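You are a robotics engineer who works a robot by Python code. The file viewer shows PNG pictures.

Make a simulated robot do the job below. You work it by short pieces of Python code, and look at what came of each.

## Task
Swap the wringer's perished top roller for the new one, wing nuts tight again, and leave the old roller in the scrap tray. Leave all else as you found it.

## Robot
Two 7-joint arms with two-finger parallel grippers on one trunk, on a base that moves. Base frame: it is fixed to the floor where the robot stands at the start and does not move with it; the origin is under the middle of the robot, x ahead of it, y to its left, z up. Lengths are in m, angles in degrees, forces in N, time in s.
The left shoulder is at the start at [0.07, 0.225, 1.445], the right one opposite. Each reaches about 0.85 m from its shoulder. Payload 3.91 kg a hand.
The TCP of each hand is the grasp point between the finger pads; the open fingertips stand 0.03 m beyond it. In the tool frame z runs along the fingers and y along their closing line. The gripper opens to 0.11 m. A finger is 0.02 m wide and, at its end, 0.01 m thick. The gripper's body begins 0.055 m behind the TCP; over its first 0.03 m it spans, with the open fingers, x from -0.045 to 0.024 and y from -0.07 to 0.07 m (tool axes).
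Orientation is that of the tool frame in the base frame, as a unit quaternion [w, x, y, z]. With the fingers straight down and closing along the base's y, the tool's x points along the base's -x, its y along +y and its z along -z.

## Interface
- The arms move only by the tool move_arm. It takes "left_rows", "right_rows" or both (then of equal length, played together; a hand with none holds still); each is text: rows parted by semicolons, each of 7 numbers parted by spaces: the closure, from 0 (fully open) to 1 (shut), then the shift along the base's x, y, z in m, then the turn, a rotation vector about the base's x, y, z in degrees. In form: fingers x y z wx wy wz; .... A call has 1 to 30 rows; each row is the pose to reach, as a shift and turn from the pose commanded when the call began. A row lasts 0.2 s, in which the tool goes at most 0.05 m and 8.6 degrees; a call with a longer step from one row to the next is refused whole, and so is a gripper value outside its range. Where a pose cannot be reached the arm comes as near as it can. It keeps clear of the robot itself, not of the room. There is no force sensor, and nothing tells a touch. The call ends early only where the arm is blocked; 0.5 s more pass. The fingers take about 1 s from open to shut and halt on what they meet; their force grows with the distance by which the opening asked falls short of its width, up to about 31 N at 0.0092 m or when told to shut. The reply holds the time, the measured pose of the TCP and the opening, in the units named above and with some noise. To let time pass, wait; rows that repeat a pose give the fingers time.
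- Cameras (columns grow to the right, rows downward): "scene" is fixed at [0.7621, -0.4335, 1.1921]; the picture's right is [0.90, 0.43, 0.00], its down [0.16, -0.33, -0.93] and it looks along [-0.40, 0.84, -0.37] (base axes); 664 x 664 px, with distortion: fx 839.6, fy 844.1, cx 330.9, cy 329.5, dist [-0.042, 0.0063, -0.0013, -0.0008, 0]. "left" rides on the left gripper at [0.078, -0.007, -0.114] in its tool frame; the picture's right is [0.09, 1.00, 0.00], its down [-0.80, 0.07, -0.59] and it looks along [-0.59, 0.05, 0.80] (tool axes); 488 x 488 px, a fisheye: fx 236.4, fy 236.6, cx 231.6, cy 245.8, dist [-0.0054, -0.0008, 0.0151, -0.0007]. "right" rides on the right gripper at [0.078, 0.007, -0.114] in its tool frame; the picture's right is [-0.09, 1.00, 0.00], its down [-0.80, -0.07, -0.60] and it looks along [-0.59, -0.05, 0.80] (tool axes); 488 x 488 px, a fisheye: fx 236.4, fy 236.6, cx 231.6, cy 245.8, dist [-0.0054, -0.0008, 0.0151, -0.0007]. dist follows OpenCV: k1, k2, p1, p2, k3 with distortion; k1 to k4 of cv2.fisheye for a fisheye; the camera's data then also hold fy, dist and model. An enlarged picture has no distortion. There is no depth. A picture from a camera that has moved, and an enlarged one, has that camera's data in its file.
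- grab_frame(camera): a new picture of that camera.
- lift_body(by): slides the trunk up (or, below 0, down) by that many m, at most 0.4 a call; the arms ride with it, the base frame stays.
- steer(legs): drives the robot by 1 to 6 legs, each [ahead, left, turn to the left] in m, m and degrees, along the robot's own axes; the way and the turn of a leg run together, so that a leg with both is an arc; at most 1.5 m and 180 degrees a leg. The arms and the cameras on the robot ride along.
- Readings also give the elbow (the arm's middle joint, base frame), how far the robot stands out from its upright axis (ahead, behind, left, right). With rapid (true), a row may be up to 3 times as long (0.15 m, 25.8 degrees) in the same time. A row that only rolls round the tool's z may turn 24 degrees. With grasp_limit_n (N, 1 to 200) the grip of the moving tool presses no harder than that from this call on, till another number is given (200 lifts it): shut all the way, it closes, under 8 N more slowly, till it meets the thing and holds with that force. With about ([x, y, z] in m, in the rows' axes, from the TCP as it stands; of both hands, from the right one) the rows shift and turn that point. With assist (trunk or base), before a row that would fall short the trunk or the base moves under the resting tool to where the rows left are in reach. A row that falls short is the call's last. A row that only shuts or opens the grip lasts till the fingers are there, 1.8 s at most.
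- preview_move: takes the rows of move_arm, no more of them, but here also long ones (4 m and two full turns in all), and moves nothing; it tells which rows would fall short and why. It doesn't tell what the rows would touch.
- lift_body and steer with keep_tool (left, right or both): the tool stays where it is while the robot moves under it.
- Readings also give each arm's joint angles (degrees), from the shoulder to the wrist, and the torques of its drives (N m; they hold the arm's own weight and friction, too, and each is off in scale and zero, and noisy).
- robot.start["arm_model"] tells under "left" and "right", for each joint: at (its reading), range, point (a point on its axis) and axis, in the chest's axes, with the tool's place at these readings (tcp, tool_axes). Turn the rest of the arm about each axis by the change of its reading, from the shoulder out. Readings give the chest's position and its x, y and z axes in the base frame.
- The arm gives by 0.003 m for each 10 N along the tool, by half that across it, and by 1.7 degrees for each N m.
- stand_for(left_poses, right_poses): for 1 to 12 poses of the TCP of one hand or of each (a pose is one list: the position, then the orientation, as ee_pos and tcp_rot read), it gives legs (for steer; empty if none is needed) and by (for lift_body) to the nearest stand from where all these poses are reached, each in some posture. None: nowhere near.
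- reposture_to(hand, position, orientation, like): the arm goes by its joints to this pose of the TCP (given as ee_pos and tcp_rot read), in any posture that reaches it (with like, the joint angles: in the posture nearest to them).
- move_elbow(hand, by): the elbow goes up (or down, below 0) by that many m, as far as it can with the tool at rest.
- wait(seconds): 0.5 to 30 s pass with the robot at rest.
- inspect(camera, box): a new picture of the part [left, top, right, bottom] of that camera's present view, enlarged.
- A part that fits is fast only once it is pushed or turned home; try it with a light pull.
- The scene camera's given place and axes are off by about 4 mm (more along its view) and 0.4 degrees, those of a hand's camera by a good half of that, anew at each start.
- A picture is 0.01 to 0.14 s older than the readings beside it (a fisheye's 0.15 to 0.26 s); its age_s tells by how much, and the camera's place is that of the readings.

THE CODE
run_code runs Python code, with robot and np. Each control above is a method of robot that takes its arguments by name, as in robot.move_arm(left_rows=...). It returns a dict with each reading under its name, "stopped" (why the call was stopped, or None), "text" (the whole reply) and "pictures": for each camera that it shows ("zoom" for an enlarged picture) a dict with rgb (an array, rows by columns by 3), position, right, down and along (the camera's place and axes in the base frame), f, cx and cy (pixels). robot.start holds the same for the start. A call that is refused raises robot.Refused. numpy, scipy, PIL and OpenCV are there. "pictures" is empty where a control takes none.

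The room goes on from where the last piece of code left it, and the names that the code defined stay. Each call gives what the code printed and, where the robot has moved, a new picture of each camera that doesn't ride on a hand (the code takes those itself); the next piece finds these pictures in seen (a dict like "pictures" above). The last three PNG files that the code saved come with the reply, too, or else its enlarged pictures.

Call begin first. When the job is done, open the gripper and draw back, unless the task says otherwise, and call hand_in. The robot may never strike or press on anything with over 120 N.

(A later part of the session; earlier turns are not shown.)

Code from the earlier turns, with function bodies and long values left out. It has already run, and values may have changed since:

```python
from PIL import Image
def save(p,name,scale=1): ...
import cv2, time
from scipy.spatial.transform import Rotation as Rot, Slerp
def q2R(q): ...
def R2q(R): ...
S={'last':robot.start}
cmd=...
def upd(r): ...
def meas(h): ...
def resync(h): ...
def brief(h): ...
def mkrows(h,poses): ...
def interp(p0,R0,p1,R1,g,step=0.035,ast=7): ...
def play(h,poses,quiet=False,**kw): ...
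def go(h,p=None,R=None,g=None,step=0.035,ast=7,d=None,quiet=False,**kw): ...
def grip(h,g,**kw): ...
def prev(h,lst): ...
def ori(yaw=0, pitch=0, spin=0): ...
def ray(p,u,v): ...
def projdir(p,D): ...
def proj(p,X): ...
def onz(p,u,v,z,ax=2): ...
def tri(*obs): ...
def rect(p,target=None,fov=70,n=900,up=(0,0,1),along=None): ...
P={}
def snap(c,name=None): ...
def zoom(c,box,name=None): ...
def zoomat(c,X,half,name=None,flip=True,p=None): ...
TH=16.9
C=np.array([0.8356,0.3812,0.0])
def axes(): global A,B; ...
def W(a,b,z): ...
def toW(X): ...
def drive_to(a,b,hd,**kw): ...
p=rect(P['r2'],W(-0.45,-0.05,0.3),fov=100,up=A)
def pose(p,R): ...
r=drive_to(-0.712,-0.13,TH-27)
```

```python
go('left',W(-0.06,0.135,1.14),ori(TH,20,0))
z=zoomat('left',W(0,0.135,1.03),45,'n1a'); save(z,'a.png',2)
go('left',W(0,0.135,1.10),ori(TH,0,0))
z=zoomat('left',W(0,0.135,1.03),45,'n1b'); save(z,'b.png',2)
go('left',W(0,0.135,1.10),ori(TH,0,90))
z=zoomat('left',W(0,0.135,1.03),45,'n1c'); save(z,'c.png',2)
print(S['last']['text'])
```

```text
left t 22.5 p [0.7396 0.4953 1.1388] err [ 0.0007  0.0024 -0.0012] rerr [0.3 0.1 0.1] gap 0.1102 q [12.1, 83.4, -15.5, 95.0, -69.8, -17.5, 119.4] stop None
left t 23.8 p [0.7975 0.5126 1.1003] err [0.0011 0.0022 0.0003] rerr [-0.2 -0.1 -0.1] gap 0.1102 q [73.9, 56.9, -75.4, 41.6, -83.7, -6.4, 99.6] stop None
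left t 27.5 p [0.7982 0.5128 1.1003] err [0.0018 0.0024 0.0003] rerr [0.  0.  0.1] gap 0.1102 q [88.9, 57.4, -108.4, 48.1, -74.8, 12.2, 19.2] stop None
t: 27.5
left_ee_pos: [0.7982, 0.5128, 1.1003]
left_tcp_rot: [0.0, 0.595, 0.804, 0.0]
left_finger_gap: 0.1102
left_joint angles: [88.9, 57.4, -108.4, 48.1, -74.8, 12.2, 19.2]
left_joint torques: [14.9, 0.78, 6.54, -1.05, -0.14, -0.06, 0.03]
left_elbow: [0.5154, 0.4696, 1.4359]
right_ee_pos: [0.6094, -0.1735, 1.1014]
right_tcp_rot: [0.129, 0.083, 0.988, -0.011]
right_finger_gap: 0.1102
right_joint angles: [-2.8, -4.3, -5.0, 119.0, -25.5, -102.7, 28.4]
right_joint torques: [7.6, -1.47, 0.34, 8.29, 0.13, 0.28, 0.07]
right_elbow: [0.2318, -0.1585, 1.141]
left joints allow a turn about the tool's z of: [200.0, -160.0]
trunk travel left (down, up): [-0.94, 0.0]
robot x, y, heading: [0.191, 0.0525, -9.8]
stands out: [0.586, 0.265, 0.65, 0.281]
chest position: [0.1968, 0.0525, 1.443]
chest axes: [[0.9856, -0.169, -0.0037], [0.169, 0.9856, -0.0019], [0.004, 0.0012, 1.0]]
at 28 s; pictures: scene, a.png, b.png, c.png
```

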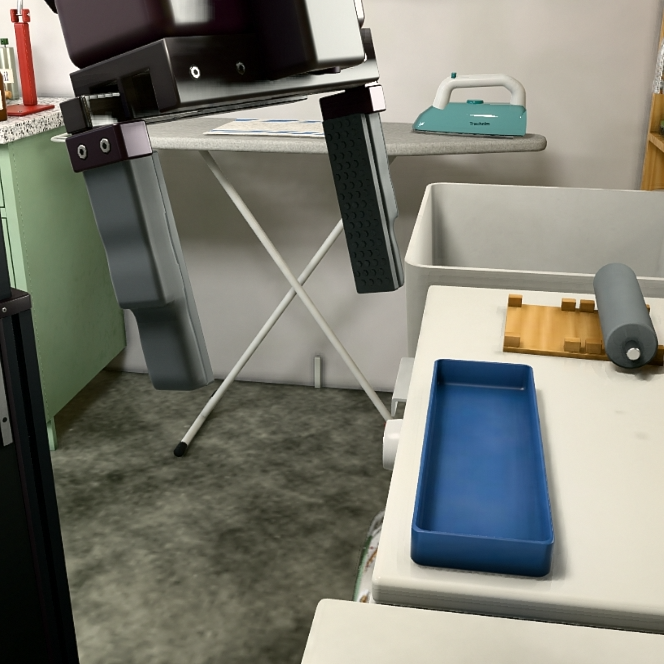

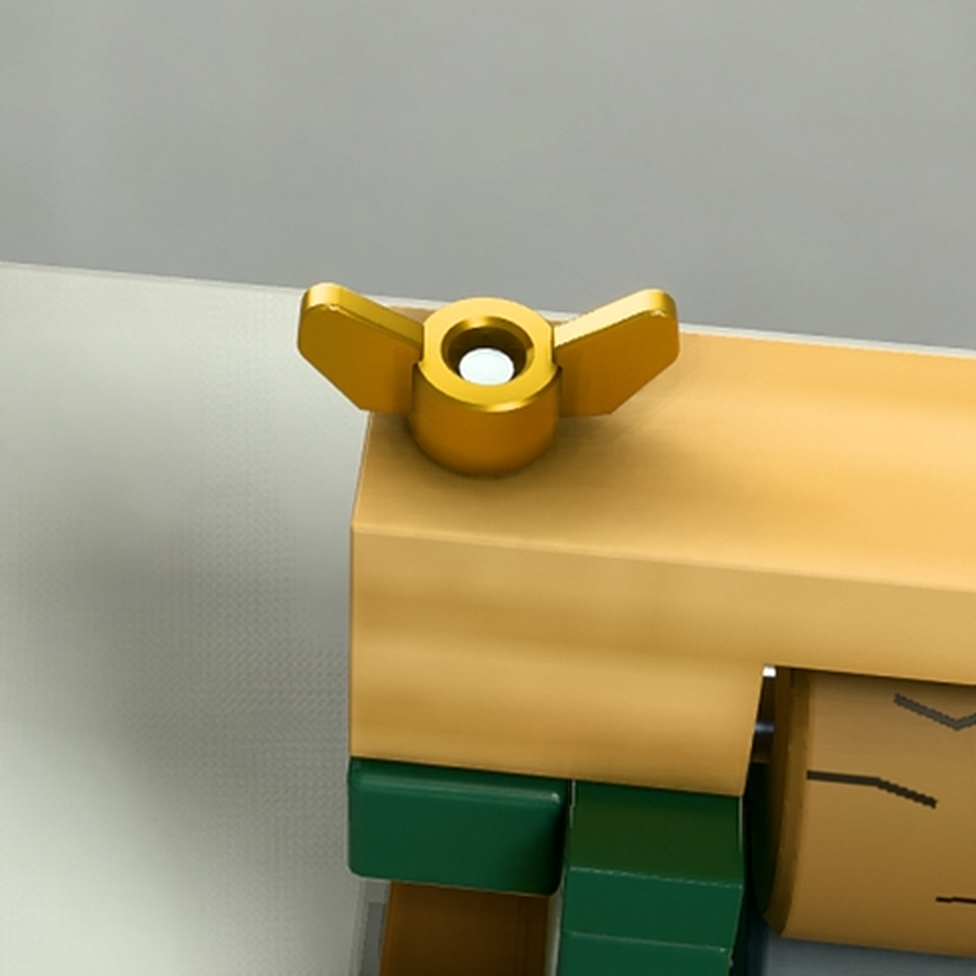

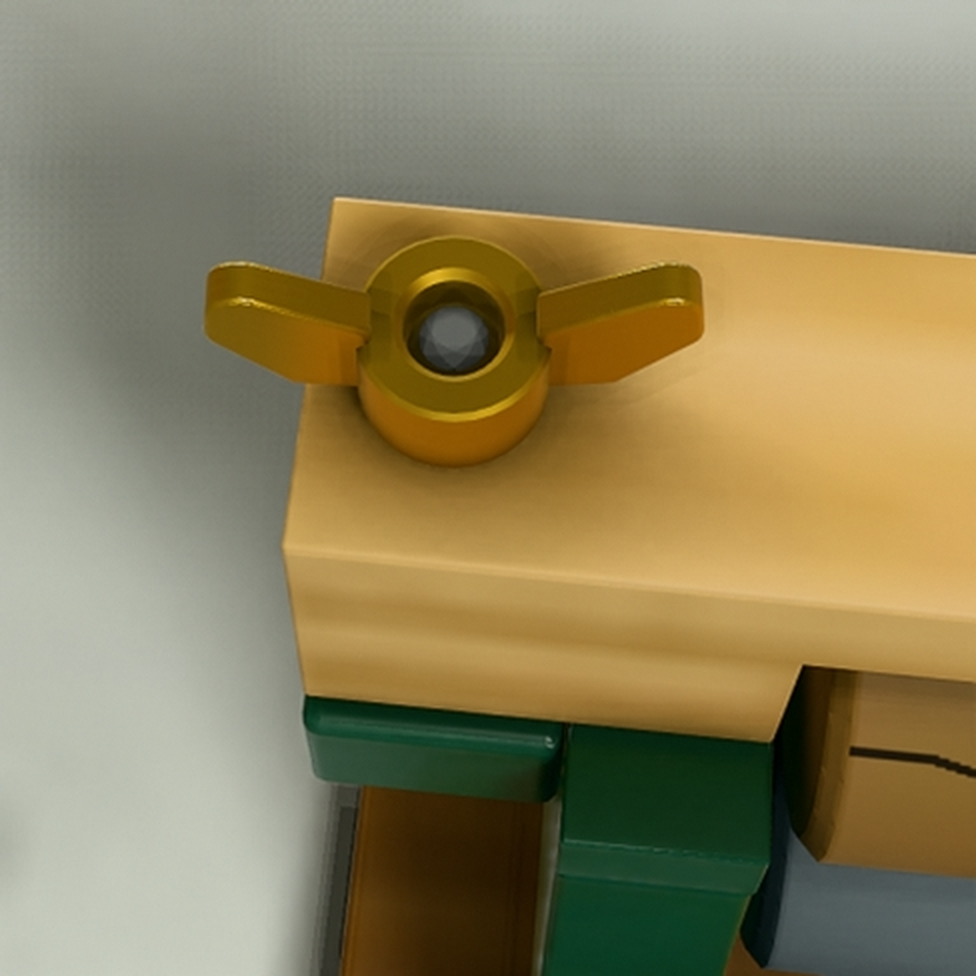

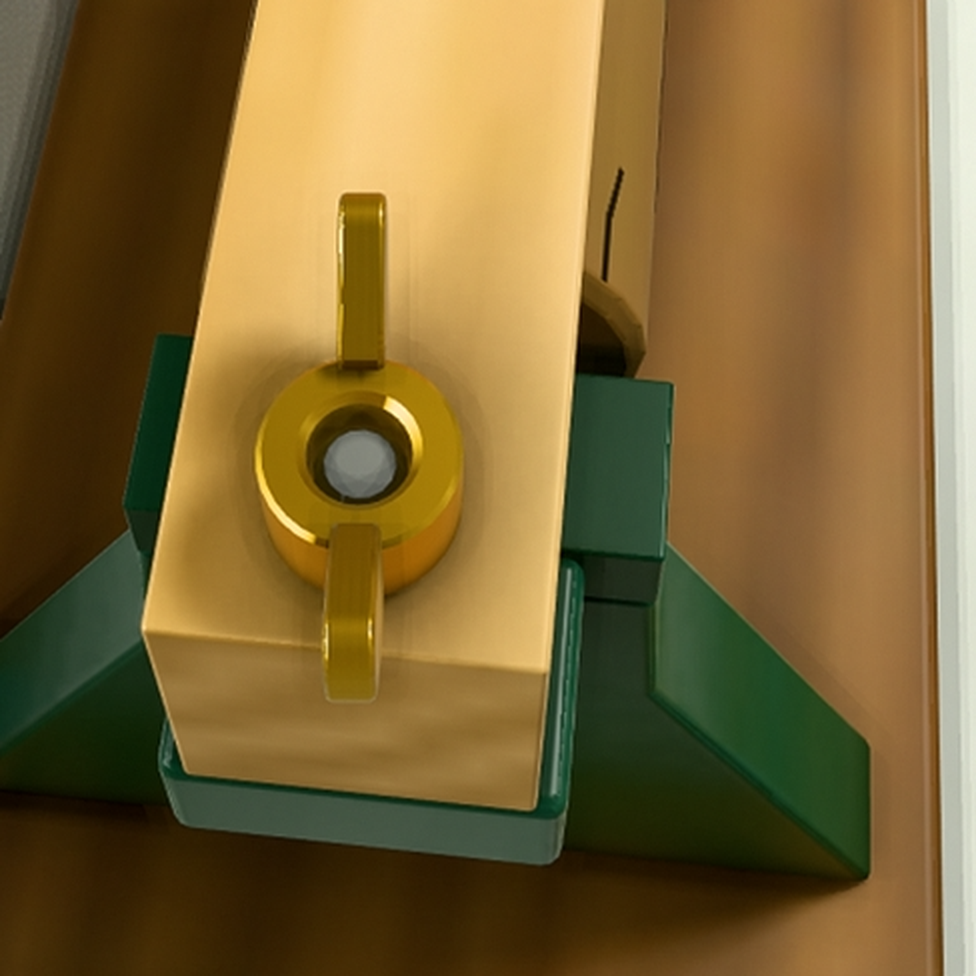

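```python
def t2(*obs,s=2):
    X,e=tri(*[(P[n],(u+0.5)/s-0.5,(v+0.5)/s-0.5) for n,u,v in obs]); print('  W',toW(X),'res',e); return X
def oz(n,u,v,z,s=2): return onz(P[n],(u+0.5)/s-0.5,(v+0.5)/s-0.5,z)
print('hub top');NL=t2(('n1a',487,349),('n1b',455,324),('n1c',360,451))
print('stud top');t2(('n1a',487,366),('n1b',455,331),('n1c',360,461))
print('bar corner front');c1=t2(('n1a',352,527),('n1b',283,546),('n1c',548,671))
print('bar corner back');c2=t2(('n1b',334,198),('n1c',143,631))
print('bar bottom front');t2(('n1a',352,757),('n1b',304,696),('n1c',535,810))
print('wing L');w1=t2(('n1a',322,296),('n1b',228,281),('n1c',351,652))
print('wing R');w2=t2(('n1a',655,301),('n1b',681,281),('n1c',363,203))
print('hub dia',np.linalg.norm(oz('n1c',255,453,NL[2]-0.001)-oz('n1c',464,458,NL[2]-0.001)),'hole',np.linalg.norm(oz('n1c',307,452,NL[2]-0.001)-oz('n1c',414,455,NL[2]-0.001)))
print('wing th',np.linalg.norm(oz('n1c',323,650,w1[2])-oz('n1c',379,652,w1[2])))
print('span',np.linalg.norm(oz('n1b',205,310,w1[2]-0.004)-oz('n1b',704,310,w1[2]-0.004)))
go('left',W(0,-0.135,1.10),ori(TH,0,90))
z=zoomat('left',W(0,-0.135,1.03),45,'n2c'); save(z,'c.png',2)
go('left',W(0,-0.135,1.10),ori(TH,0,0))
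z=zoomat('left',W(0,-0.135,1.03),45,'n2b'); save(z,'b.png',2)
print(S['last']['text'])
```

```text
hub top
  W [0.0097 0.1368 1.0338] res [0.0019 0.0011 0.0008]
stud top
  W [0.0099 0.1367 1.0313] res [0.0018 0.0012 0.0007]
bar corner front
  W [-0.0067  0.1497  1.0229] res [0.0019 0.0012 0.0007]
bar corner back
  W [0.0261 0.1503 1.0229] res [0.0003 0.0003]
bar bottom front
  W [-0.0068  0.1497  0.9831] res [0.0021 0.0014 0.0007]
wing L
  W [0.0082 0.1551 1.0412] res [0.0023 0.0011 0.0012]
wing R
  W [0.0112 0.1187 1.0416] res [0.0015 0.001  0.0006]
hub dia 0.016971304339147134 hole 0.008695229682608545
wing th 0.004123139971180118
span 0.04104730856366256
left t 29.7 p [0.8779 0.2529 1.1006] err [0.0031 0.0009 0.0006] rerr [0.  0.  0.1] gap 0.1102 q [88.7, 22.8, -113.1, 35.7, -74.5, 18.0, 42.4] stop None
left t 33.4 p [0.8765 0.2553 1.0996] err [ 0.0017  0.0033 -0.0004] rerr [0.1 0.  0. ] gap 0.1102 q [87.7, 23.4, -110.9, 35.6, -75.1, 16.0, 131.4] stop None
t: 33.4
left_ee_pos: [0.8765, 0.2553, 1.0996]
left_tcp_rot: [0.0, -0.147, 0.989, 0.001]
left_finger_gap: 0.1102
left_joint angles: [87.7, 23.4, -110.9, 35.6, -75.1, 16.0, 131.4]
left_joint torques: [19.9, -0.56, 5.24, -2.01, -0.1, 0.06, -0.05]
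left_elbow: [0.5955, 0.3144, 1.4299]
right_ee_pos: [0.6092, -0.1736, 1.1015]
right_tcp_rot: [0.129, 0.084, 0.988, -0.011]
right_finger_gap: 0.1102
right_joint angles: [-3.1, -3.8, -5.3, 118.8, -25.7, -102.1, 29.0]
right_joint torques: [7.32, -1.47, 0.34, 8.36, 0.1, 0.22, 0.06]
right_elbow: [0.2303, -0.1609, 1.1499]
left joints allow a turn about the tool's z of: [320.0, -50.0]
trunk travel left (down, up): [-0.94, 0.0]
robot x, y, heading: [0.191, 0.0525, -9.8]
stands out: [0.687, 0.265, 0.397, 0.282]
chest position: [0.1977, 0.0513, 1.4478]
chest axes: [[0.9856, -0.169, -0.004], [0.169, 0.9856, -0.0008], [0.0041, 0.0001, 1.0]]
at 33 s; pictures: scene, c.png, b.png
```

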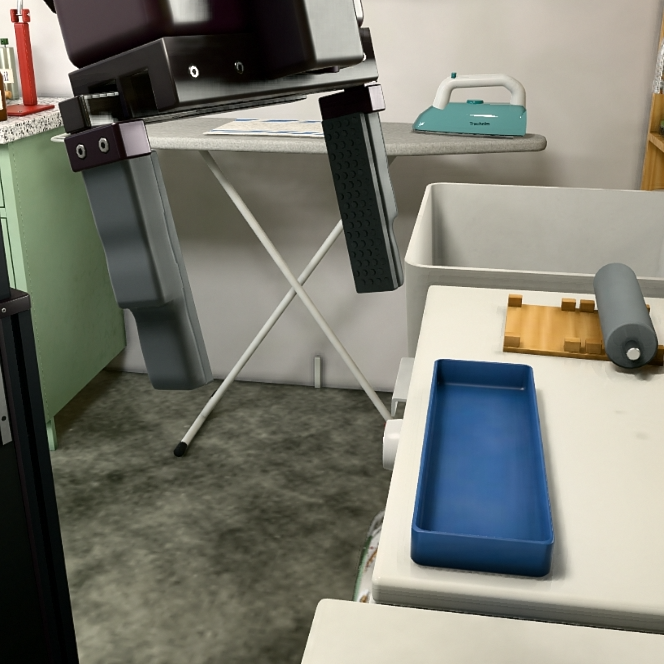

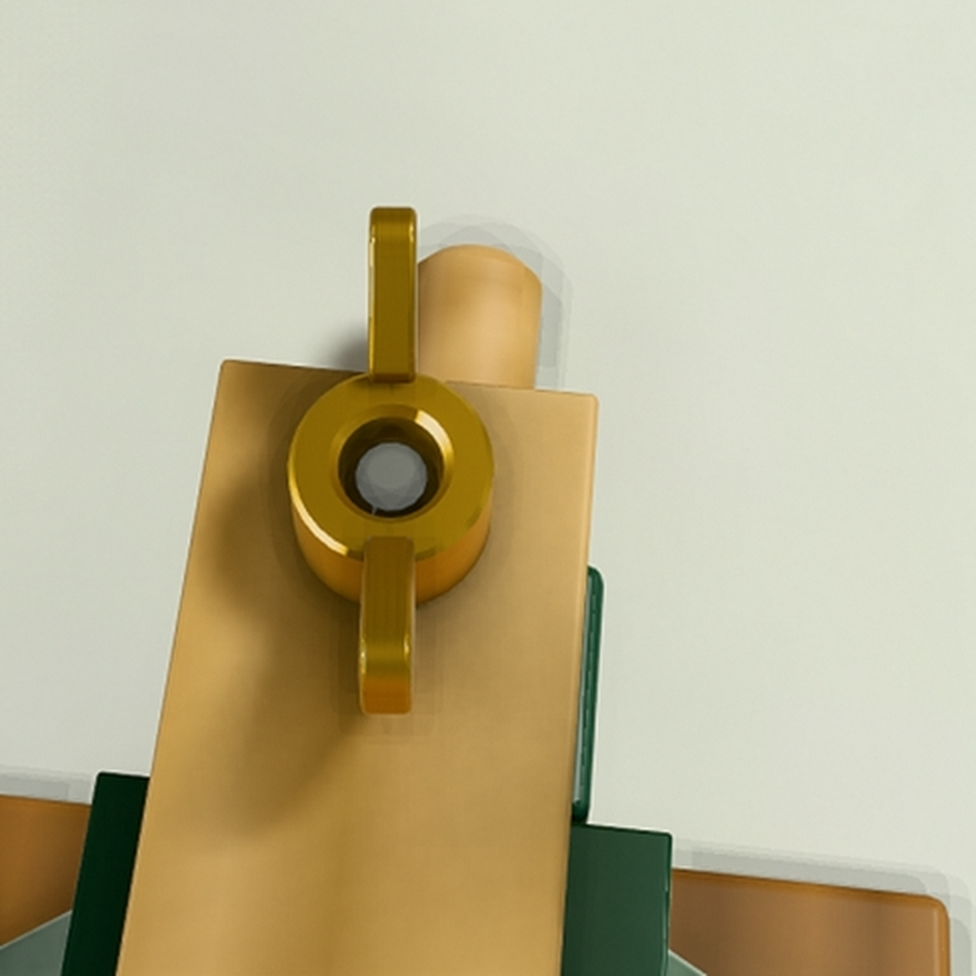

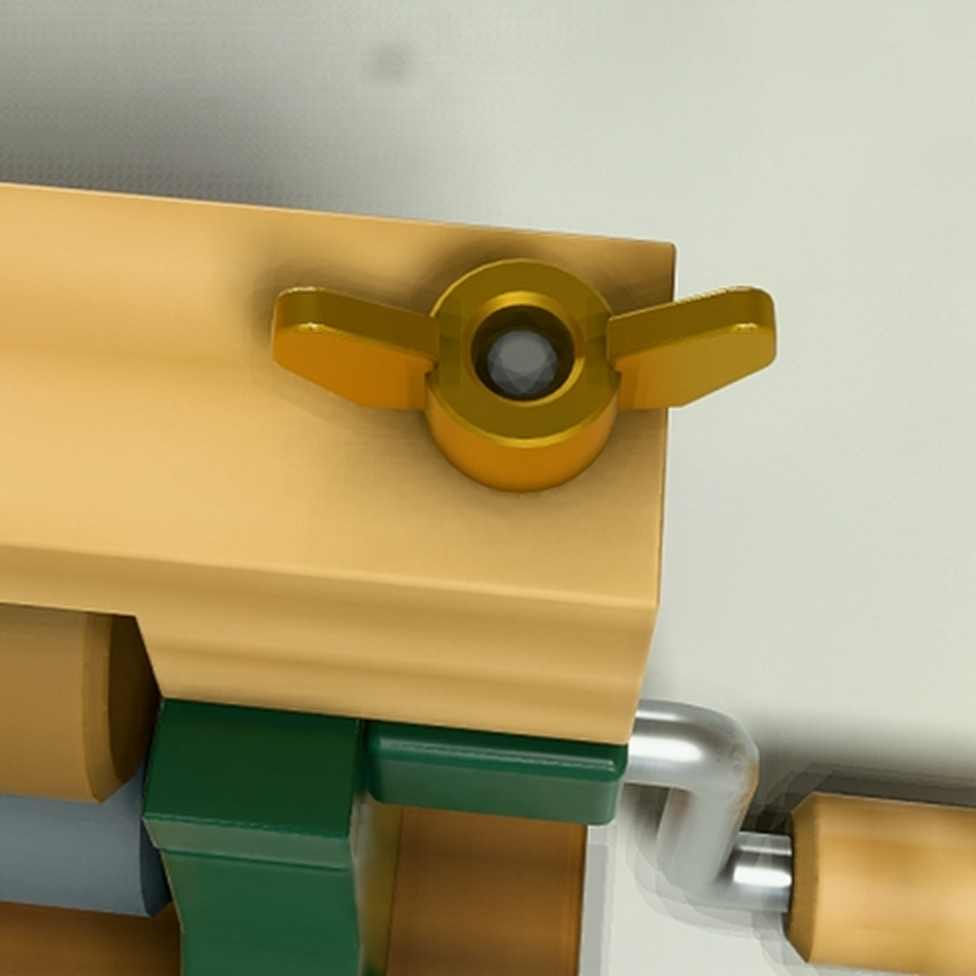

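```python
go('left',W(0.008,-0.135,1.085),ori(TH,0,90),ast=20)
go('left',W(0.008,-0.135,1.085),ori(TH,0,180),ast=20)
z=zoomat('left',W(0.008,-0.135,1.03),55,'n2d'); save(z,'a.png',2)
go('left',W(0.008,-0.135,1.10),ori(TH,0,270),ast=8)
z=zoomat('left',W(0.008,-0.135,1.03),45,'n2e'); save(z,'b.png',2)
go('left',W(0.008,-0.135,1.10),ori(TH,0,180),ast=20)
go('left',W(0.008,-0.135,1.10),ori(TH,0,90),ast=20)
go('left',W(0.008,-0.135,1.075),ori(TH,0,90),ast=20)
z=zoomat('left',W(0.008,-0.135,1.03),55,'n2f'); save(z,'c.png',2)
```

```text
Traceback (most recent call last):
  File "code13", line 2, in <module>
    go('left',W(0.008,-0.135,1.085),ori(TH,0,90),ast=20)
    ~~^^^^^^^^^^^^^^^^^^^^^^^^^^^^^^^^^^^^^^^^^^^^^^^^^^
  File "code2", line 42, in go
    return play(h,interp(cmd[h]['p'],cmd[h]['R'],p,R,g,step,ast),quiet=quiet,**kw)
  File "code2", line 30, in play
    r=upd(robot.move_arm(**{h+'_rows':mkrows(h,ch)},**kw))
          ~~~~~~~~~~~~~~^^^^^^^^^^^^^^^^^^^^^^^^^^^^^^^^^
Refused: row 1 steps farther than a row can; nothing moved
at 33 s; pictures: scene
```

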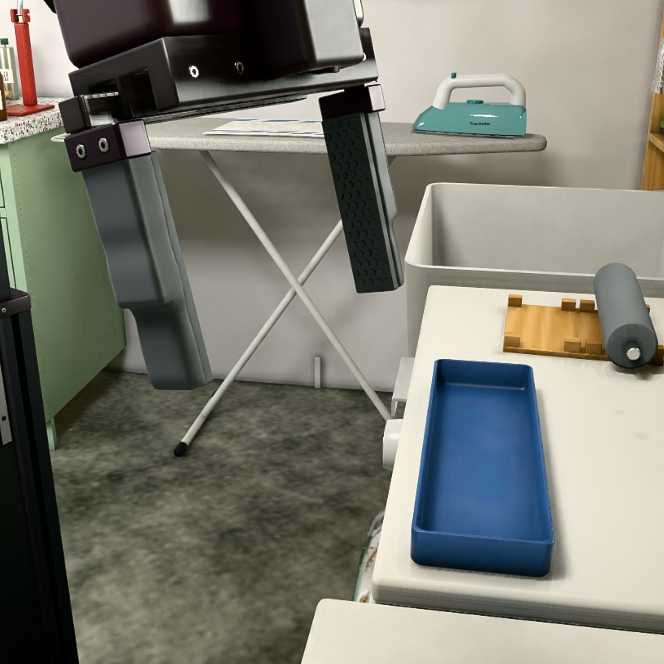

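```python
def spin(h,deg,step=15,dz=0,quiet=False,g=None,**kw):
    n=max(1,int(np.ceil(abs(deg)/step)));p=cmd[h]['p'];R=cmd[h]['R'];g=cmd[h]['g'] if g is None else g
    return play(h,[(g,p+np.array([0,0,dz*k/n]),R*Rot.from_euler('z',deg*k/n,degrees=True)) for k in range(1,n+1)],quiet=quiet,**kw)
def fix(h,n=2,tol=0.0004,rot=True):
    tp=cmd[h]['p'].copy();tR=cmd[h]['R']
    for i in range(n):
        p,R=meas(h)
        if np.linalg.norm(p-tp)<tol and (R*tR.inv()).magnitude()<0.004: break
        cmd[h]['p']=p
        if rot: cmd[h]['R']=R
        go(h,tp,tR,quiet=True)
    brief(h)
go('left',W(0.008,-0.135,1.085));fix('left')
spin('left',180)
z=zoomat('left',W(0.008,-0.135,1.03),55,'n2d'); save(z,'a.png',2)
go('left',W(0.008,-0.135,1.10));spin('left',90)
z=zoomat('left',W(0.008,-0.135,1.03),45,'n2e'); save(z,'b.png',2)
spin('left',-180)
go('left',W(0.008,-0.135,1.075))
z=zoomat('left',W(0.008,-0.135,1.03),55,'n2f'); save(z,'c.png',2)
```

```text
left t 34.9 p [0.8832 0.2572 1.0837] err [ 0.0007  0.0028 -0.0013] rerr [0.1 0.  0. ] gap 0.1102 q [85.1, 18.6, -113.4, 26.3, -73.9, 19.7, 128.1] stop None
left t 35.9 p [0.8807 0.2562 1.0843] err [-0.0018  0.0018 -0.0007] rerr [ 0.1  0.  -0.1] gap 0.1102 q [85.4, 19.6, -112.4, 28.3, -74.0, 18.4, 128.8] stop None
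left t 39.5 p [0.8823 0.2549 1.0849] err [-0.0002  0.0005 -0.0001] rerr [ 0.4 -0.2  0.1] gap 0.1102 q [91.7, 20.0, -130.7, 38.0, -63.9, 31.2, -38.2] stop None
left t 40.1 p [0.8815 0.2547 1.1013] err [-0.001   0.0003  0.0013] rerr [ 0.4 -0.2  0.1] gap 0.1102 q [93.9, 21.1, -130.1, 40.3, -65.4, 30.6, -38.3] stop None
left t 42.0 p [0.8824 0.256  1.1002] err [-0.0001  0.0016  0.0002] rerr [ 0.1 -0.1 -0.1] gap 0.1102 q [93.0, 21.0, -129.8, 39.5, -65.0, 30.7, -128.8] stop None
left t 44.8 p [0.8818 0.2552 1.1007] err [-0.0007  0.0008  0.0007] rerr [-0.   0.2  0.1] gap 0.1102 q [88.1, 20.3, -115.0, 30.8, -74.6, 20.8, 40.4] stop None
left t 45.8 p [0.8825 0.2563 1.0759] err [0.     0.0019 0.0009] rerr [-0.1  0.2  0.3] gap 0.1102 q [85.0, 18.2, -116.0, 26.7, -72.3, 22.0, 39.8] stop None
at 46 s; pictures: scene, a.png, b.png, c.png
```

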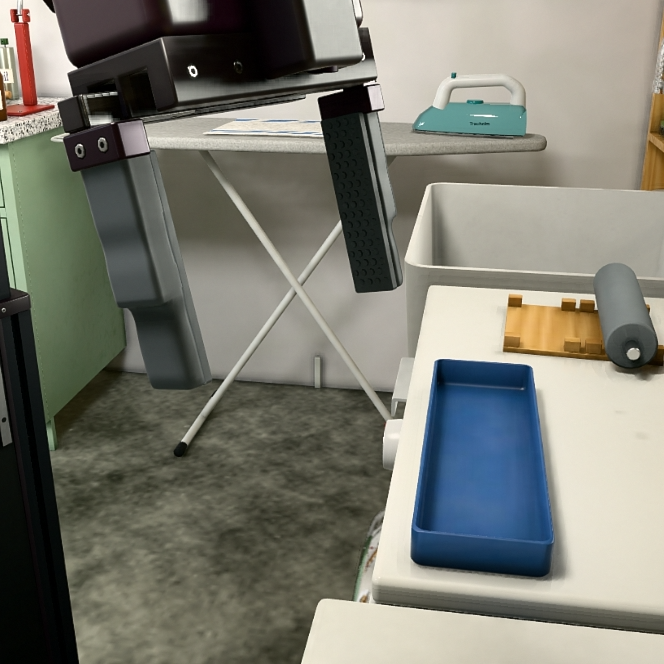

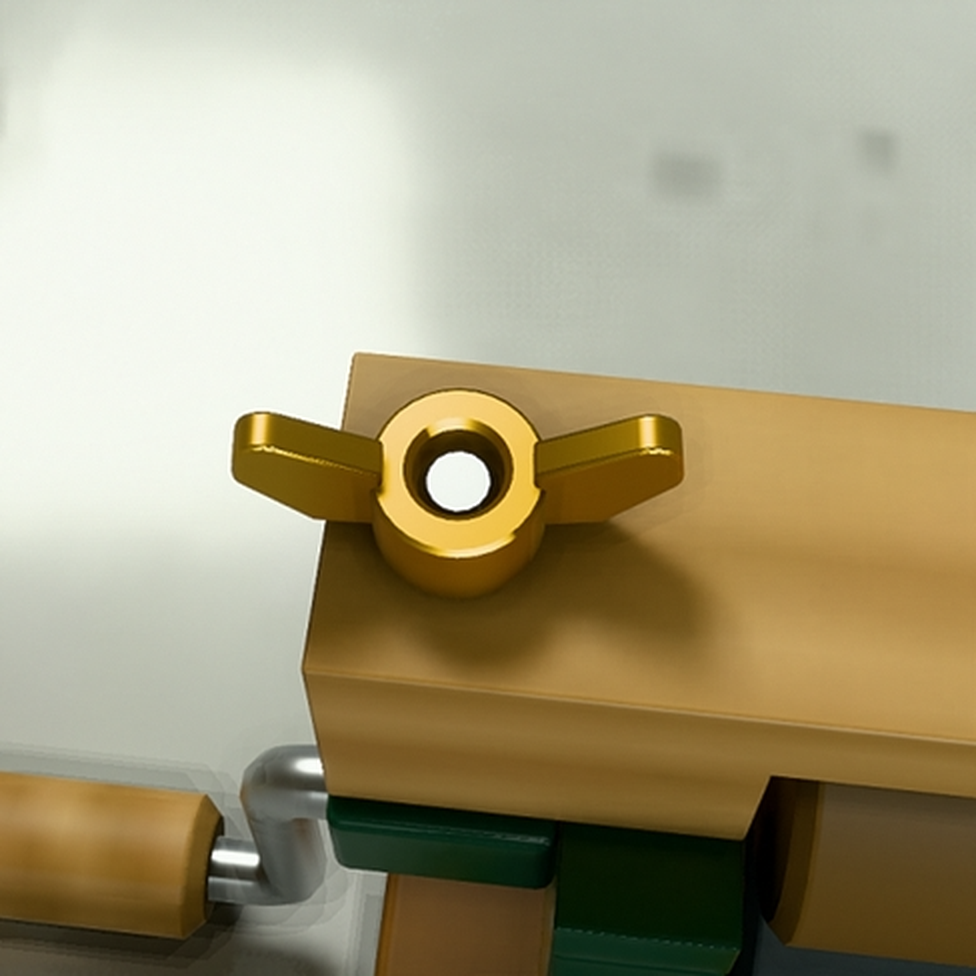

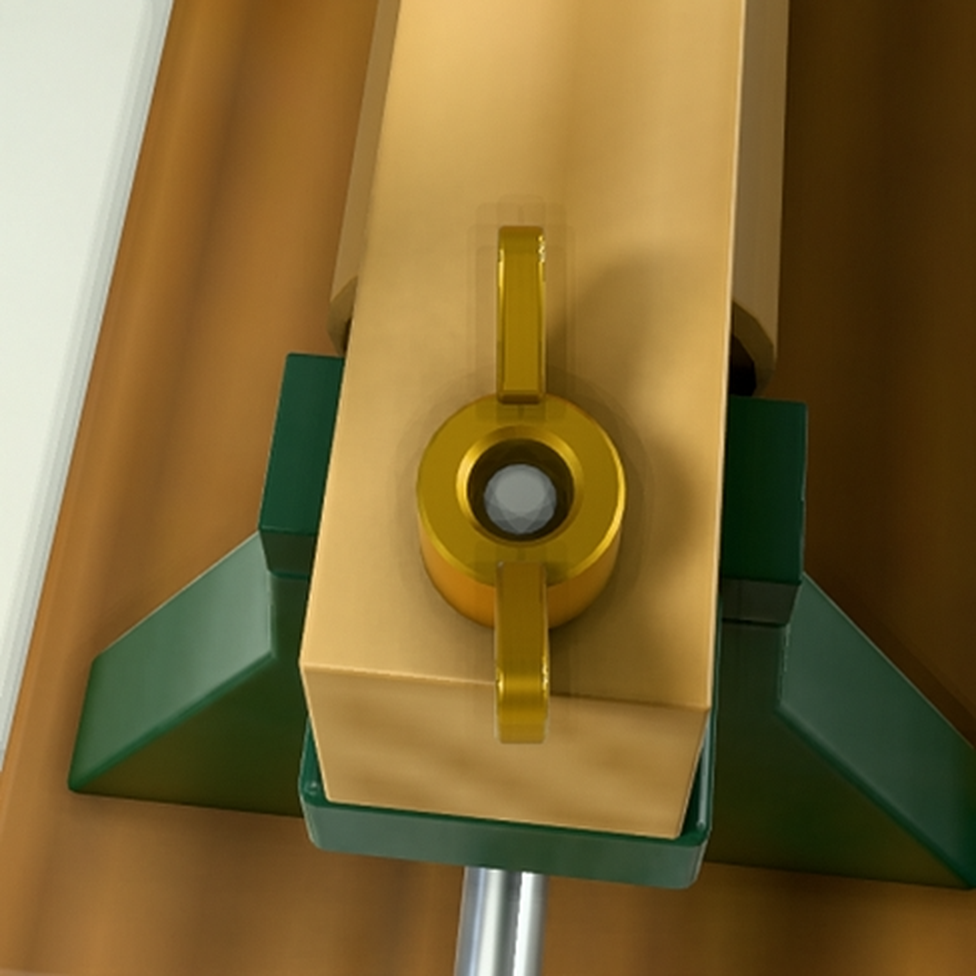

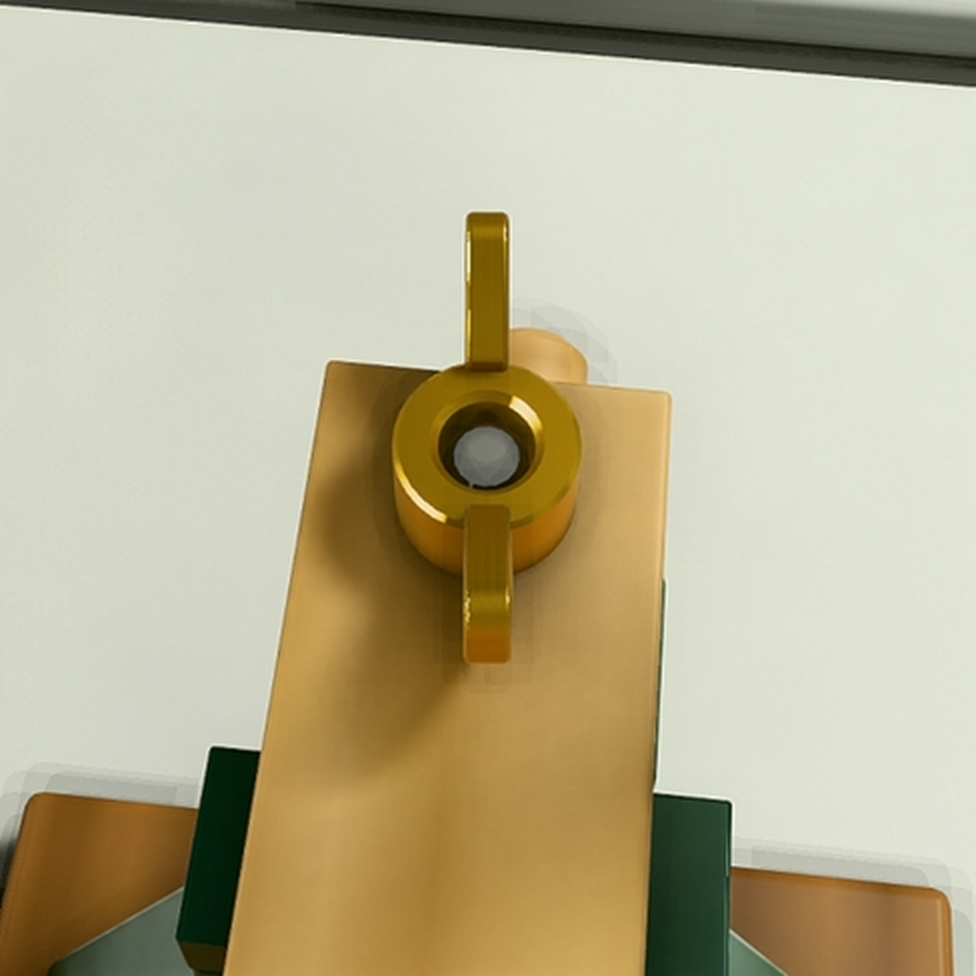

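```python
from scipy.optimize import least_squares
OBS={'NL':[('n1a',487,349),('n1b',455,324),('n1c',360,451)],
'SL':[('n1a',487,366),('n1b',455,331),('n1c',360,461)],
'LF':[('n1a',352,527),('n1b',283,546),('n1c',548,671)],
'LB':[('n1b',334,198),('n1c',143,631)],
'LFb':[('n1a',352,757),('n1b',304,696),('n1c',535,810)],
'NR':[('n2b',523,347),('n2c',391,464),('n2d',459,469),('n2e',521,486),('n2f',487,441)],
'SR':[('n2b',523,356),('n2c',391,474),('n2d',458,481),('n2e',521,495),('n2f',487,452)],
'RF':[('n2b',658,604),('n2c',598,395),('n2d',355,353),('n2e',301,664),('n2f',671,393)],
'RB':[('n2b',675,243),('n2c',222,360),('n2d',303,670),('n2e',711,708),('n2f',328,361)],
'RFb':[('n2b',630,743),('n2e',327,800)],
'RBb':[('n2d',329,796),('n2e',681,838)],
'foot':[('n2e',72,792)],
}
del OBS['foot']
def corr(p,x,flipped=True):
    q=dict(p); s=-1 if flipped else 1
    M=np.array([s*np.array(p['right']),s*np.array(p['down']),p['along']]).T
    q['position']=np.array(p['position'])+M@x[:3]
    M=M@Rot.from_rotvec(x[3:6]).as_matrix()
    q['right'],q['down'],q['along']=s*M[:,0],s*M[:,1],M[:,2]
    return q
keys=list(OBS)
X0=np.concatenate([tri(*[(P[n],u/2-.25,v/2-.25) for n,u,v in OBS[k]])[0] for k in keys])
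def res(x,pr=False):
    out=[]
    for i,k in enumerate(keys):
        X=x[6+3*i:9+3*i]
        for n,u,v in OBS[k]:
            q=corr(P[n],x[:6]); e=(proj(q,X)-np.array([u/2-.25,v/2-.25]))/q['f']*np.dot(X-q['position'],q['along'])
            out+=list(e/0.0005)
            if pr: print(k,n,np.round(e*1000,2))
    return np.array(out+list(x[:3]/0.002)+list(x[3:6]/0.004))
sol=least_squares(res,np.r_[np.zeros(6),X0]); res(sol.x,True)
CAL=sol.x[:6]; print('cal',CAL[:3],np.degrees(CAL[3:]))
PT={k:sol.x[6+3*i:9+3*i] for i,k in enumerate(keys)}
for k in keys: print(k,PT[k],toW(PT[k]))
```

```text
NL n1a [-0.91 -0.01]
NL n1b [ 1.23 -0.43]
NL n1c [0.42 0.35]
SL n1a [-0.89 -0.26]
SL n1b [ 1.33 -0.14]
SL n1c [0.33 0.47]
LF n1a [-0.76 -0.35]
LF n1b [ 1.38 -0.13]
LF n1c [0.44 0.61]
LB n1b [ 0.64 -0.74]
LB n1c [0.68 0.71]
LFb n1a [-0.71 -0.51]
LFb n1b [ 1.82 -0.26]
LFb n1c [0.76 1.06]
NR n2b [-0.25  1.13]
NR n2c [-1.14 -1.77]
NR n2d [1.7  0.16]
NR n2e [-1.23  0.36]
NR n2f [-1.01  0.05]
SR n2b [-0.27  1.19]
SR n2c [-1.17 -1.77]
SR n2d [1.81 0.01]
SR n2e [-1.15  0.46]
SR n2f [-1.09  0.02]
RF n2b [-0.32  1.05]
RF n2c [-1.12 -1.66]
RF n2d [1.94 0.13]
RF n2e [-1.05  0.49]
RF n2f [-0.93 -0.1 ]
RB n2b [-0.15  0.96]
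RB n2c [-0.92 -1.73]
RB n2d [1.76 0.37]
RB n2e [-1.14  0.4 ]
RB n2f [-0.82 -0.07]
RFb n2b [-0. -0.]
RFb n2e [-0.  0.]
RBb n2d [ 0.43 -0.39]
RBb n2e [0.42 0.39]
cal [-0.0006 -0.0007  0.0056] [-0.3702  0.4529  0.2377]
NL [0.8049 0.5157 1.0375] [0.0097 0.1377 1.0375]
SL [0.8051 0.5157 1.0351] [0.0099 0.1376 1.0351]
LF [0.7864 0.523  1.0268] [-0.0058  0.15    1.0268]
LB [0.8161 0.5324 1.0285] [0.0253 0.1503 1.0285]
LFb [0.7864 0.5232 0.9887] [-0.0058  0.1501  0.9887]
NR [0.8842 0.2533 1.0316] [ 0.0093 -0.1365  1.0316]
SR [0.8843 0.2533 1.0295] [ 0.0094 -0.1366  1.0295]
RF [0.872  0.2368 1.0211] [-0.0072 -0.1487  1.0211]
RB [0.9035 0.2458 1.021 ] [ 0.0256 -0.1493  1.021 ]
RFb [0.8726 0.2371 0.984 ] [-0.0065 -0.1486  0.984 ]
RBb [0.9048 0.245  0.9876] [ 0.0266 -0.1504  0.9876]
at 46 s; pictures: none, as the robot has not moved
```

```python
def wait(s): return upd(robot.wait(seconds=s))
p=snap('left'); u,v=proj(p,W(0.008,-0.135,1.03)); box=[u-55,v-55,u+55,v+55]
ref=P['n2f']['rgb'][::-1,::-1]
def shift(a,b):
    return np.round(cv2.phaseCorrelate(cv2.cvtColor(np.ascontiguousarray(a),cv2.COLOR_RGB2GRAY).astype(np.float32),cv2.cvtColor(np.ascontiguousarray(b),cv2.COLOR_RGB2GRAY).astype(np.float32))[0],2)
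print(P['n2f']['position'],P['n2f']['along'],487-P['n2f']['cx'],487-P['n2f']['cy'])
for i in range(6):
    z=zoom('left',box); print(z['position'],z['along'],z['cx'],z['cy'],z['f'],shift(ref,z['rgb']),z['age_s'])
    if i>=1:
        r=wait(0.5); print('    ',r['t'],r['left_ee_pos'],r['left_tcp_rot'])
```

```text
[0.8535 0.3284 1.1888] [ 0.2223 -0.552  -0.8037] 251.2 431.0
[0.8535 0.3284 1.1888] [ 0.2223 -0.552  -0.8037] 251.2 431.0 969.6 [0.   0.01] 0.213
[0.8535 0.3284 1.1888] [ 0.2223 -0.552  -0.8037] 251.2 431.0 969.6 [-0.    0.01] 0.213
     46.3 [0.8807, 0.2552, 1.0751] [0.0, 0.595, 0.804, -0.001]
[0.8525 0.3267 1.1894] [ 0.2197 -0.5507 -0.8053] 251.2 431.0 969.6 [-0.27 -0.85] 0.187
     46.8 [0.8818, 0.2548, 1.0757] [0.0, 0.594, 0.805, -0.001]
[0.8532 0.3276 1.1903] [ 0.2232 -0.5512 -0.804 ] 251.2 431.0 969.6 [6.33 0.19] 0.195
     47.3 [0.8818, 0.2545, 1.0756] [-0.001, 0.595, 0.804, -0.002]
[0.8532 0.3274 1.1902] [ 0.2227 -0.5516 -0.8038] 251.2 431.0 969.6 [ 1.66 -0.04] 0.202
     47.9 [0.8818, 0.2545, 1.0756] [-0.001, 0.595, 0.804, -0.002]
[0.8533 0.3274 1.1902] [ 0.2227 -0.5516 -0.8038] 251.2 431.0 969.6 [ 1.73 -0.09] 0.21
     48.4 [0.8818, 0.2545, 1.0756] [-0.001, 0.595, 0.804, -0.002]
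at 48 s; pictures: scene, 082_zoom.png, 084_zoom.png, 086_zoom.png
```

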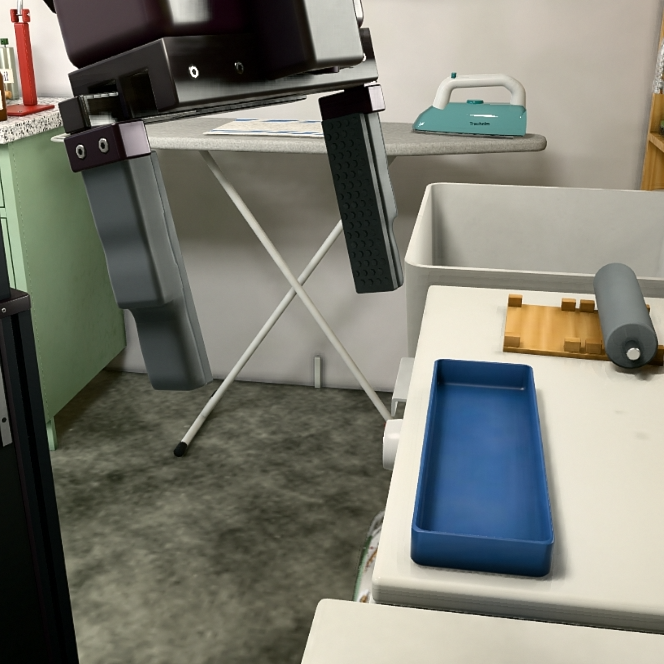

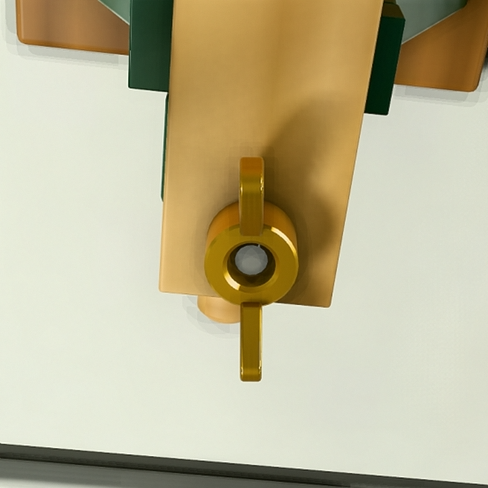

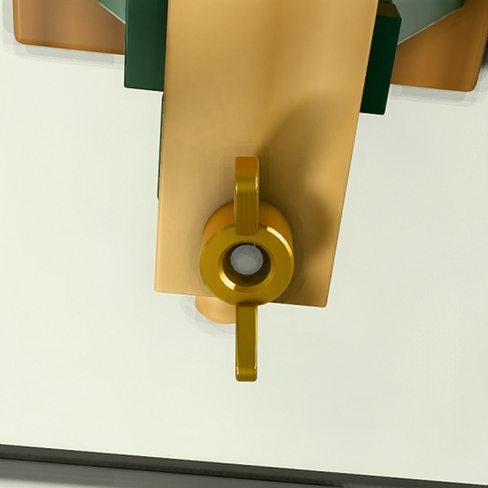

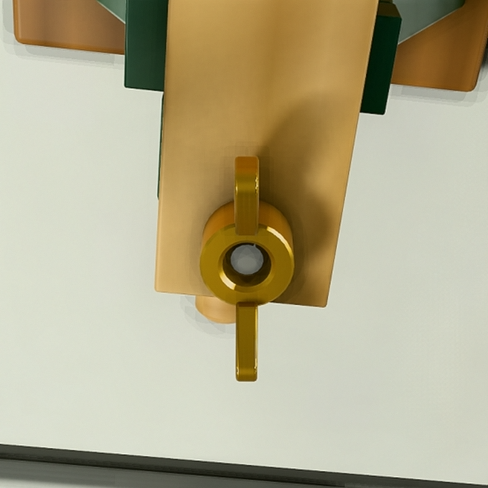

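```python
def settle(h='left',s=1.5):
    wait(s); 
def fix(h,n=2,tol=0.0005,rot=True):
    tp=cmd[h]['p'].copy();tR=cmd[h]['R']
    wait(1.5)
    for i in range(n):
        p,R=meas(h)
        if np.linalg.norm(p-tp)<tol and (R*tR.inv()).magnitude()<0.005: break
        cmd[h]['p']=p
        if rot: cmd[h]['R']=R
        go(h,tp,tR,quiet=True); wait(1.5)
    brief(h)
def montage(names,fn,cols=2):
    ims=[P[n]['rgb'] for n in names]
    while len(ims)%cols: ims.append(np.zeros_like(ims[0]))
    Image.fromarray(np.vstack([np.hstack(ims[i:i+cols]) for i in range(0,len(ims),cols)])).save(fn)
NRg=W(0.009,-0.136,1.03)
go('left',W(0.009,-0.136,1.08));fix('left')
spin('left',-90,quiet=True);wait(1.5);brief('left');zoomat('left',NRg,42,'k0')
for i in [1,2,3]:
    spin('left',90,quiet=True);wait(1.5);brief('left');zoomat('left',NRg,42,'k%d'%i)
montage(['k0','k1','k2','k3'],'a.png')
spin('left',-180,quiet=True)
go('left',W(0.009,-0.136,1.115));wait(1.5);zoomat('left',NRg,42,'k4')
go('left',W(-0.03,-0.07,1.10),ori(TH,0,70));wait(1.5);zoomat('left',NRg,42,'k5')
go('left',W(0.009,0.137,1.08),ori(TH,0,90));wait(1.5);zoomat('left',W(0.009,0.137,1.03),42,'k6')
spin('left',90,quiet=True);wait(1.5);brief('left');zoomat('left',W(0.009,0.137,1.03),42,'k7')
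montage(['k4','k5','k6','k7'],'b.png')
```

```text
left t 48.8 p [0.8841 0.2549 1.08  ] err [0.0004 0.0012 0.    ] rerr [-0.1  0.2  0.1] gap 0.1102 q [85.5, 18.1, -116.0, 26.6, -72.8, 22.2, 39.6] stop None
left t 54.3 p [0.8847 0.2526 1.0793] err [ 0.001  -0.0011 -0.0007] rerr [ 0.1 -0.1  0.1] gap 0.1102 q [85.6, 18.2, -115.5, 27.1, -72.6, 21.3, 40.0] stop None
left t 57.6 p [0.8853 0.2523 1.0794] err [ 0.0016 -0.0014 -0.0006] rerr [0.2 0.3 0.1] gap 0.1102 q [84.4, 15.7, -115.5, 21.7, -74.2, 22.4, 127.1] stop None
left t 61.2 p [0.8847 0.2535 1.0801] err [ 0.001  -0.0002  0.0001] rerr [ 0.1 -0.4  0.1] gap 0.1102 q [89.9, 19.1, -129.6, 35.7, -63.7, 30.6, 50.8] stop None
left t 64.4 p [0.8846 0.2537 1.0813] err [0.0009 0.     0.0013] rerr [-0.4  0.1  0.1] gap 0.1102 q [90.7, 19.0, -130.8, 35.8, -63.5, 32.5, -38.7] stop None
left t 67.5 p [0.885  0.2525 1.079 ] err [ 0.0013 -0.0012 -0.001 ] rerr [-0.4  0.4 -0.1] gap 0.1102 q [90.6, 18.4, -133.3, 35.6, -61.8, 34.6, -127.5] stop None
left t 71.0 p [0.8844 0.253  1.1141] err [ 0.0007 -0.0007 -0.0009] rerr [-0.  -0.3 -0.1] gap 0.1102 q [90.0, 20.6, -116.3, 32.2, -74.7, 21.9, 41.4] stop None
left t 74.0 p [0.827  0.3041 1.1007] err [-0.0002 -0.0014  0.0007] rerr [ 0.1 -0.3  0.1] gap 0.1102 q [90.8, 42.2, -109.5, 62.1, -72.9, 8.8, 67.9] stop None
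left t 77.5 p [0.8052 0.5146 1.0819] err [ 0.0008 -0.0003  0.0019] rerr [ 0.1 -0.4 -0.1] gap 0.1102 q [92.8, 53.5, -125.0, 47.2, -65.2, 22.6, 24.9] stop None
left t 82.9 p [0.8044 0.5148 1.0803] err [ 0.     -0.0001  0.0003] rerr [-0.5  0.  -0.1] gap 0.1102 q [93.2, 52.7, -126.6, 46.2, -65.0, 24.7, -65.1] stop None
at 83 s; pictures: scene, a.png, b.png
```

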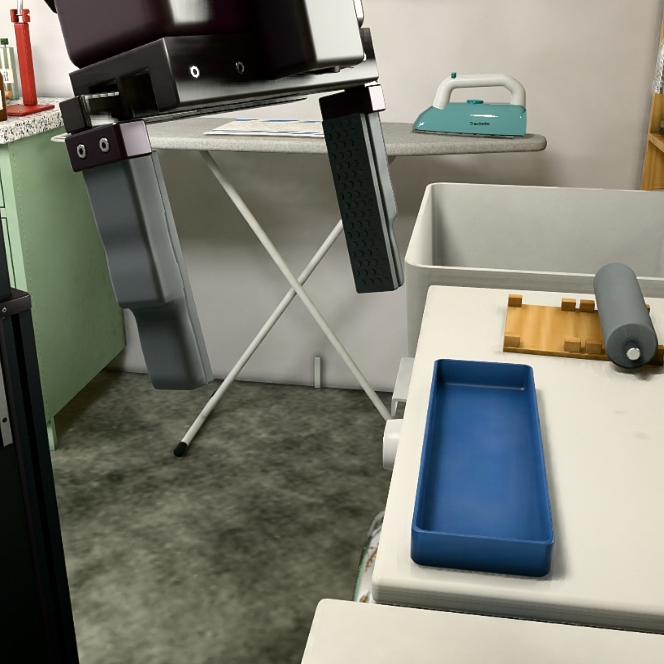

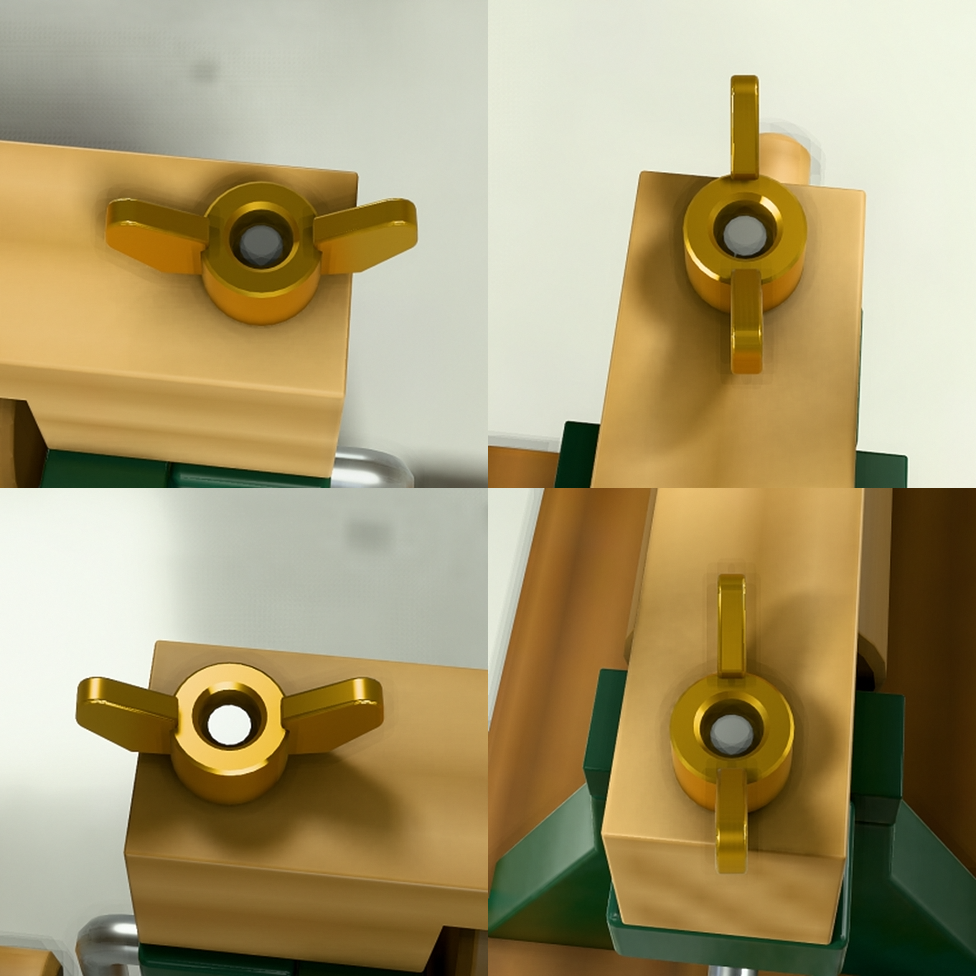

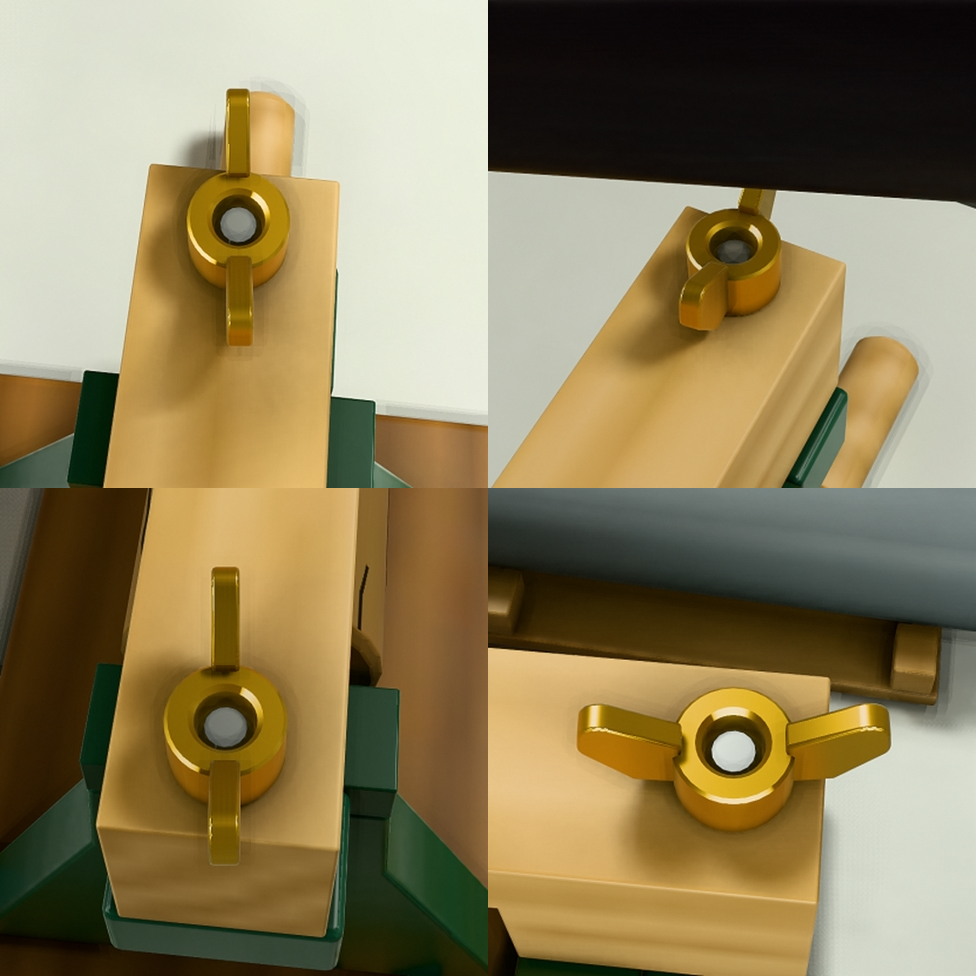

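```python
OBS={'NR':[('k0',261,234),('k1',745,229),('k2',229,716),('k3',733,727),('k4',238,218),('k5',734,241)],
'RF':[('k0',344,397),('k1',866,191),('k2',156,641),('k3',602,835),('k4',339,182),('k5',846,264)],
'RB':[('k0',358,172),('k1',639,171),('k2',124,853),('k3',845,857),('k4',150,164),('k5',687,206)],
'RFb':[('k0',332,478),('k3',622,924),('k5',838,386)],
'NL':[('k6',225,719),('k7',733,742)],
'LF':[('k6',338,850),('k7',830,676)],
'LB':[('k6',97,826),('k7',822,903)]}
keys=list(OBS)
X0=np.concatenate([tri(*[(P[n],u%488,v%488) for n,u,v in OBS[k]])[0] for k in keys])
def res(x,pr=False):
    out=[]
    for i,k in enumerate(keys):
        X=x[6+3*i:9+3*i]
        for n,u,v in OBS[k]:
            q=corr(P[n],x[:6]); e=(proj(q,X)-np.array([u%488,v%488]))/q['f']*np.dot(X-q['position'],q['along'])
            out+=list(e/0.0003)
            if pr: print(k,n,np.round(e*1000,2))
    return np.array(out+list(x[:3]/0.002)+list(x[3:6]/0.004))
sol=least_squares(res,np.r_[np.zeros(6),X0]); res(sol.x,True)
CAL=sol.x[:6]; print('cal',CAL[:3],np.degrees(CAL[3:]))
PT={k:sol.x[6+3*i:9+3*i] for i,k in enumerate(keys)}
for k in keys: print(k,PT[k],toW(PT[k]))
```

```text
NR k0 [-0.58 -0.25]
NR k1 [-0.65 -0.85]
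NR k2 [0.82 0.19]
NR k3 [-0.02  0.67]
NR k4 [ 0.91 -0.17]
NR k5 [0.06 0.27]
RF k0 [-0.63 -0.42]
RF k1 [-0.92 -0.45]
RF k2 [ 0.75 -0.03]
RF k3 [-0.19  0.85]
RF k4 [ 0.9  -0.13]
RF k5 [0.22 0.08]
RB k0 [-0.87 -0.48]
RB k1 [-0.26 -0.49]
RB k2 [0.85 0.27]
RB k3 [0.11 1.01]
RB k4 [ 0.98 -0.17]
RB k5 [ 0.12 -0.08]
RFb k0 [-1.15 -0.2 ]
RFb k3 [-0.36  0.8 ]
RFb k5 [ 0.   -0.41]
NL k6 [ 0.12 -0.12]
NL k7 [0.12 0.13]
LF k6 [ 0.06 -0.06]
LF k7 [0.06 0.06]
LB k6 [-0.25  0.23]
LB k7 [-0.24 -0.24]
cal [ 0.0027 -0.0007  0.0001] [-0.2982 -0.5469 -0.0357]
NR [0.8839 0.2523 1.0297] [ 0.0087 -0.1374  1.0297]
RF [0.8709 0.2351 1.0184] [-0.0087 -0.15    1.0184]
RB [0.9036 0.2445 1.0186] [ 0.0253 -0.1506  1.0186]
RFb [0.8708 0.2352 0.9786] [-0.0088 -0.15    0.9786]
NL [0.8076 0.5157 1.0289] [0.0123 0.1368 1.0289]
LF [0.7876 0.5237 1.0185] [-0.0045  0.1503  1.0185]
LB [0.8203 0.5333 1.0184] [0.0296 0.1499 1.0184]
at 83 s; pictures: none, as the robot has not moved
```

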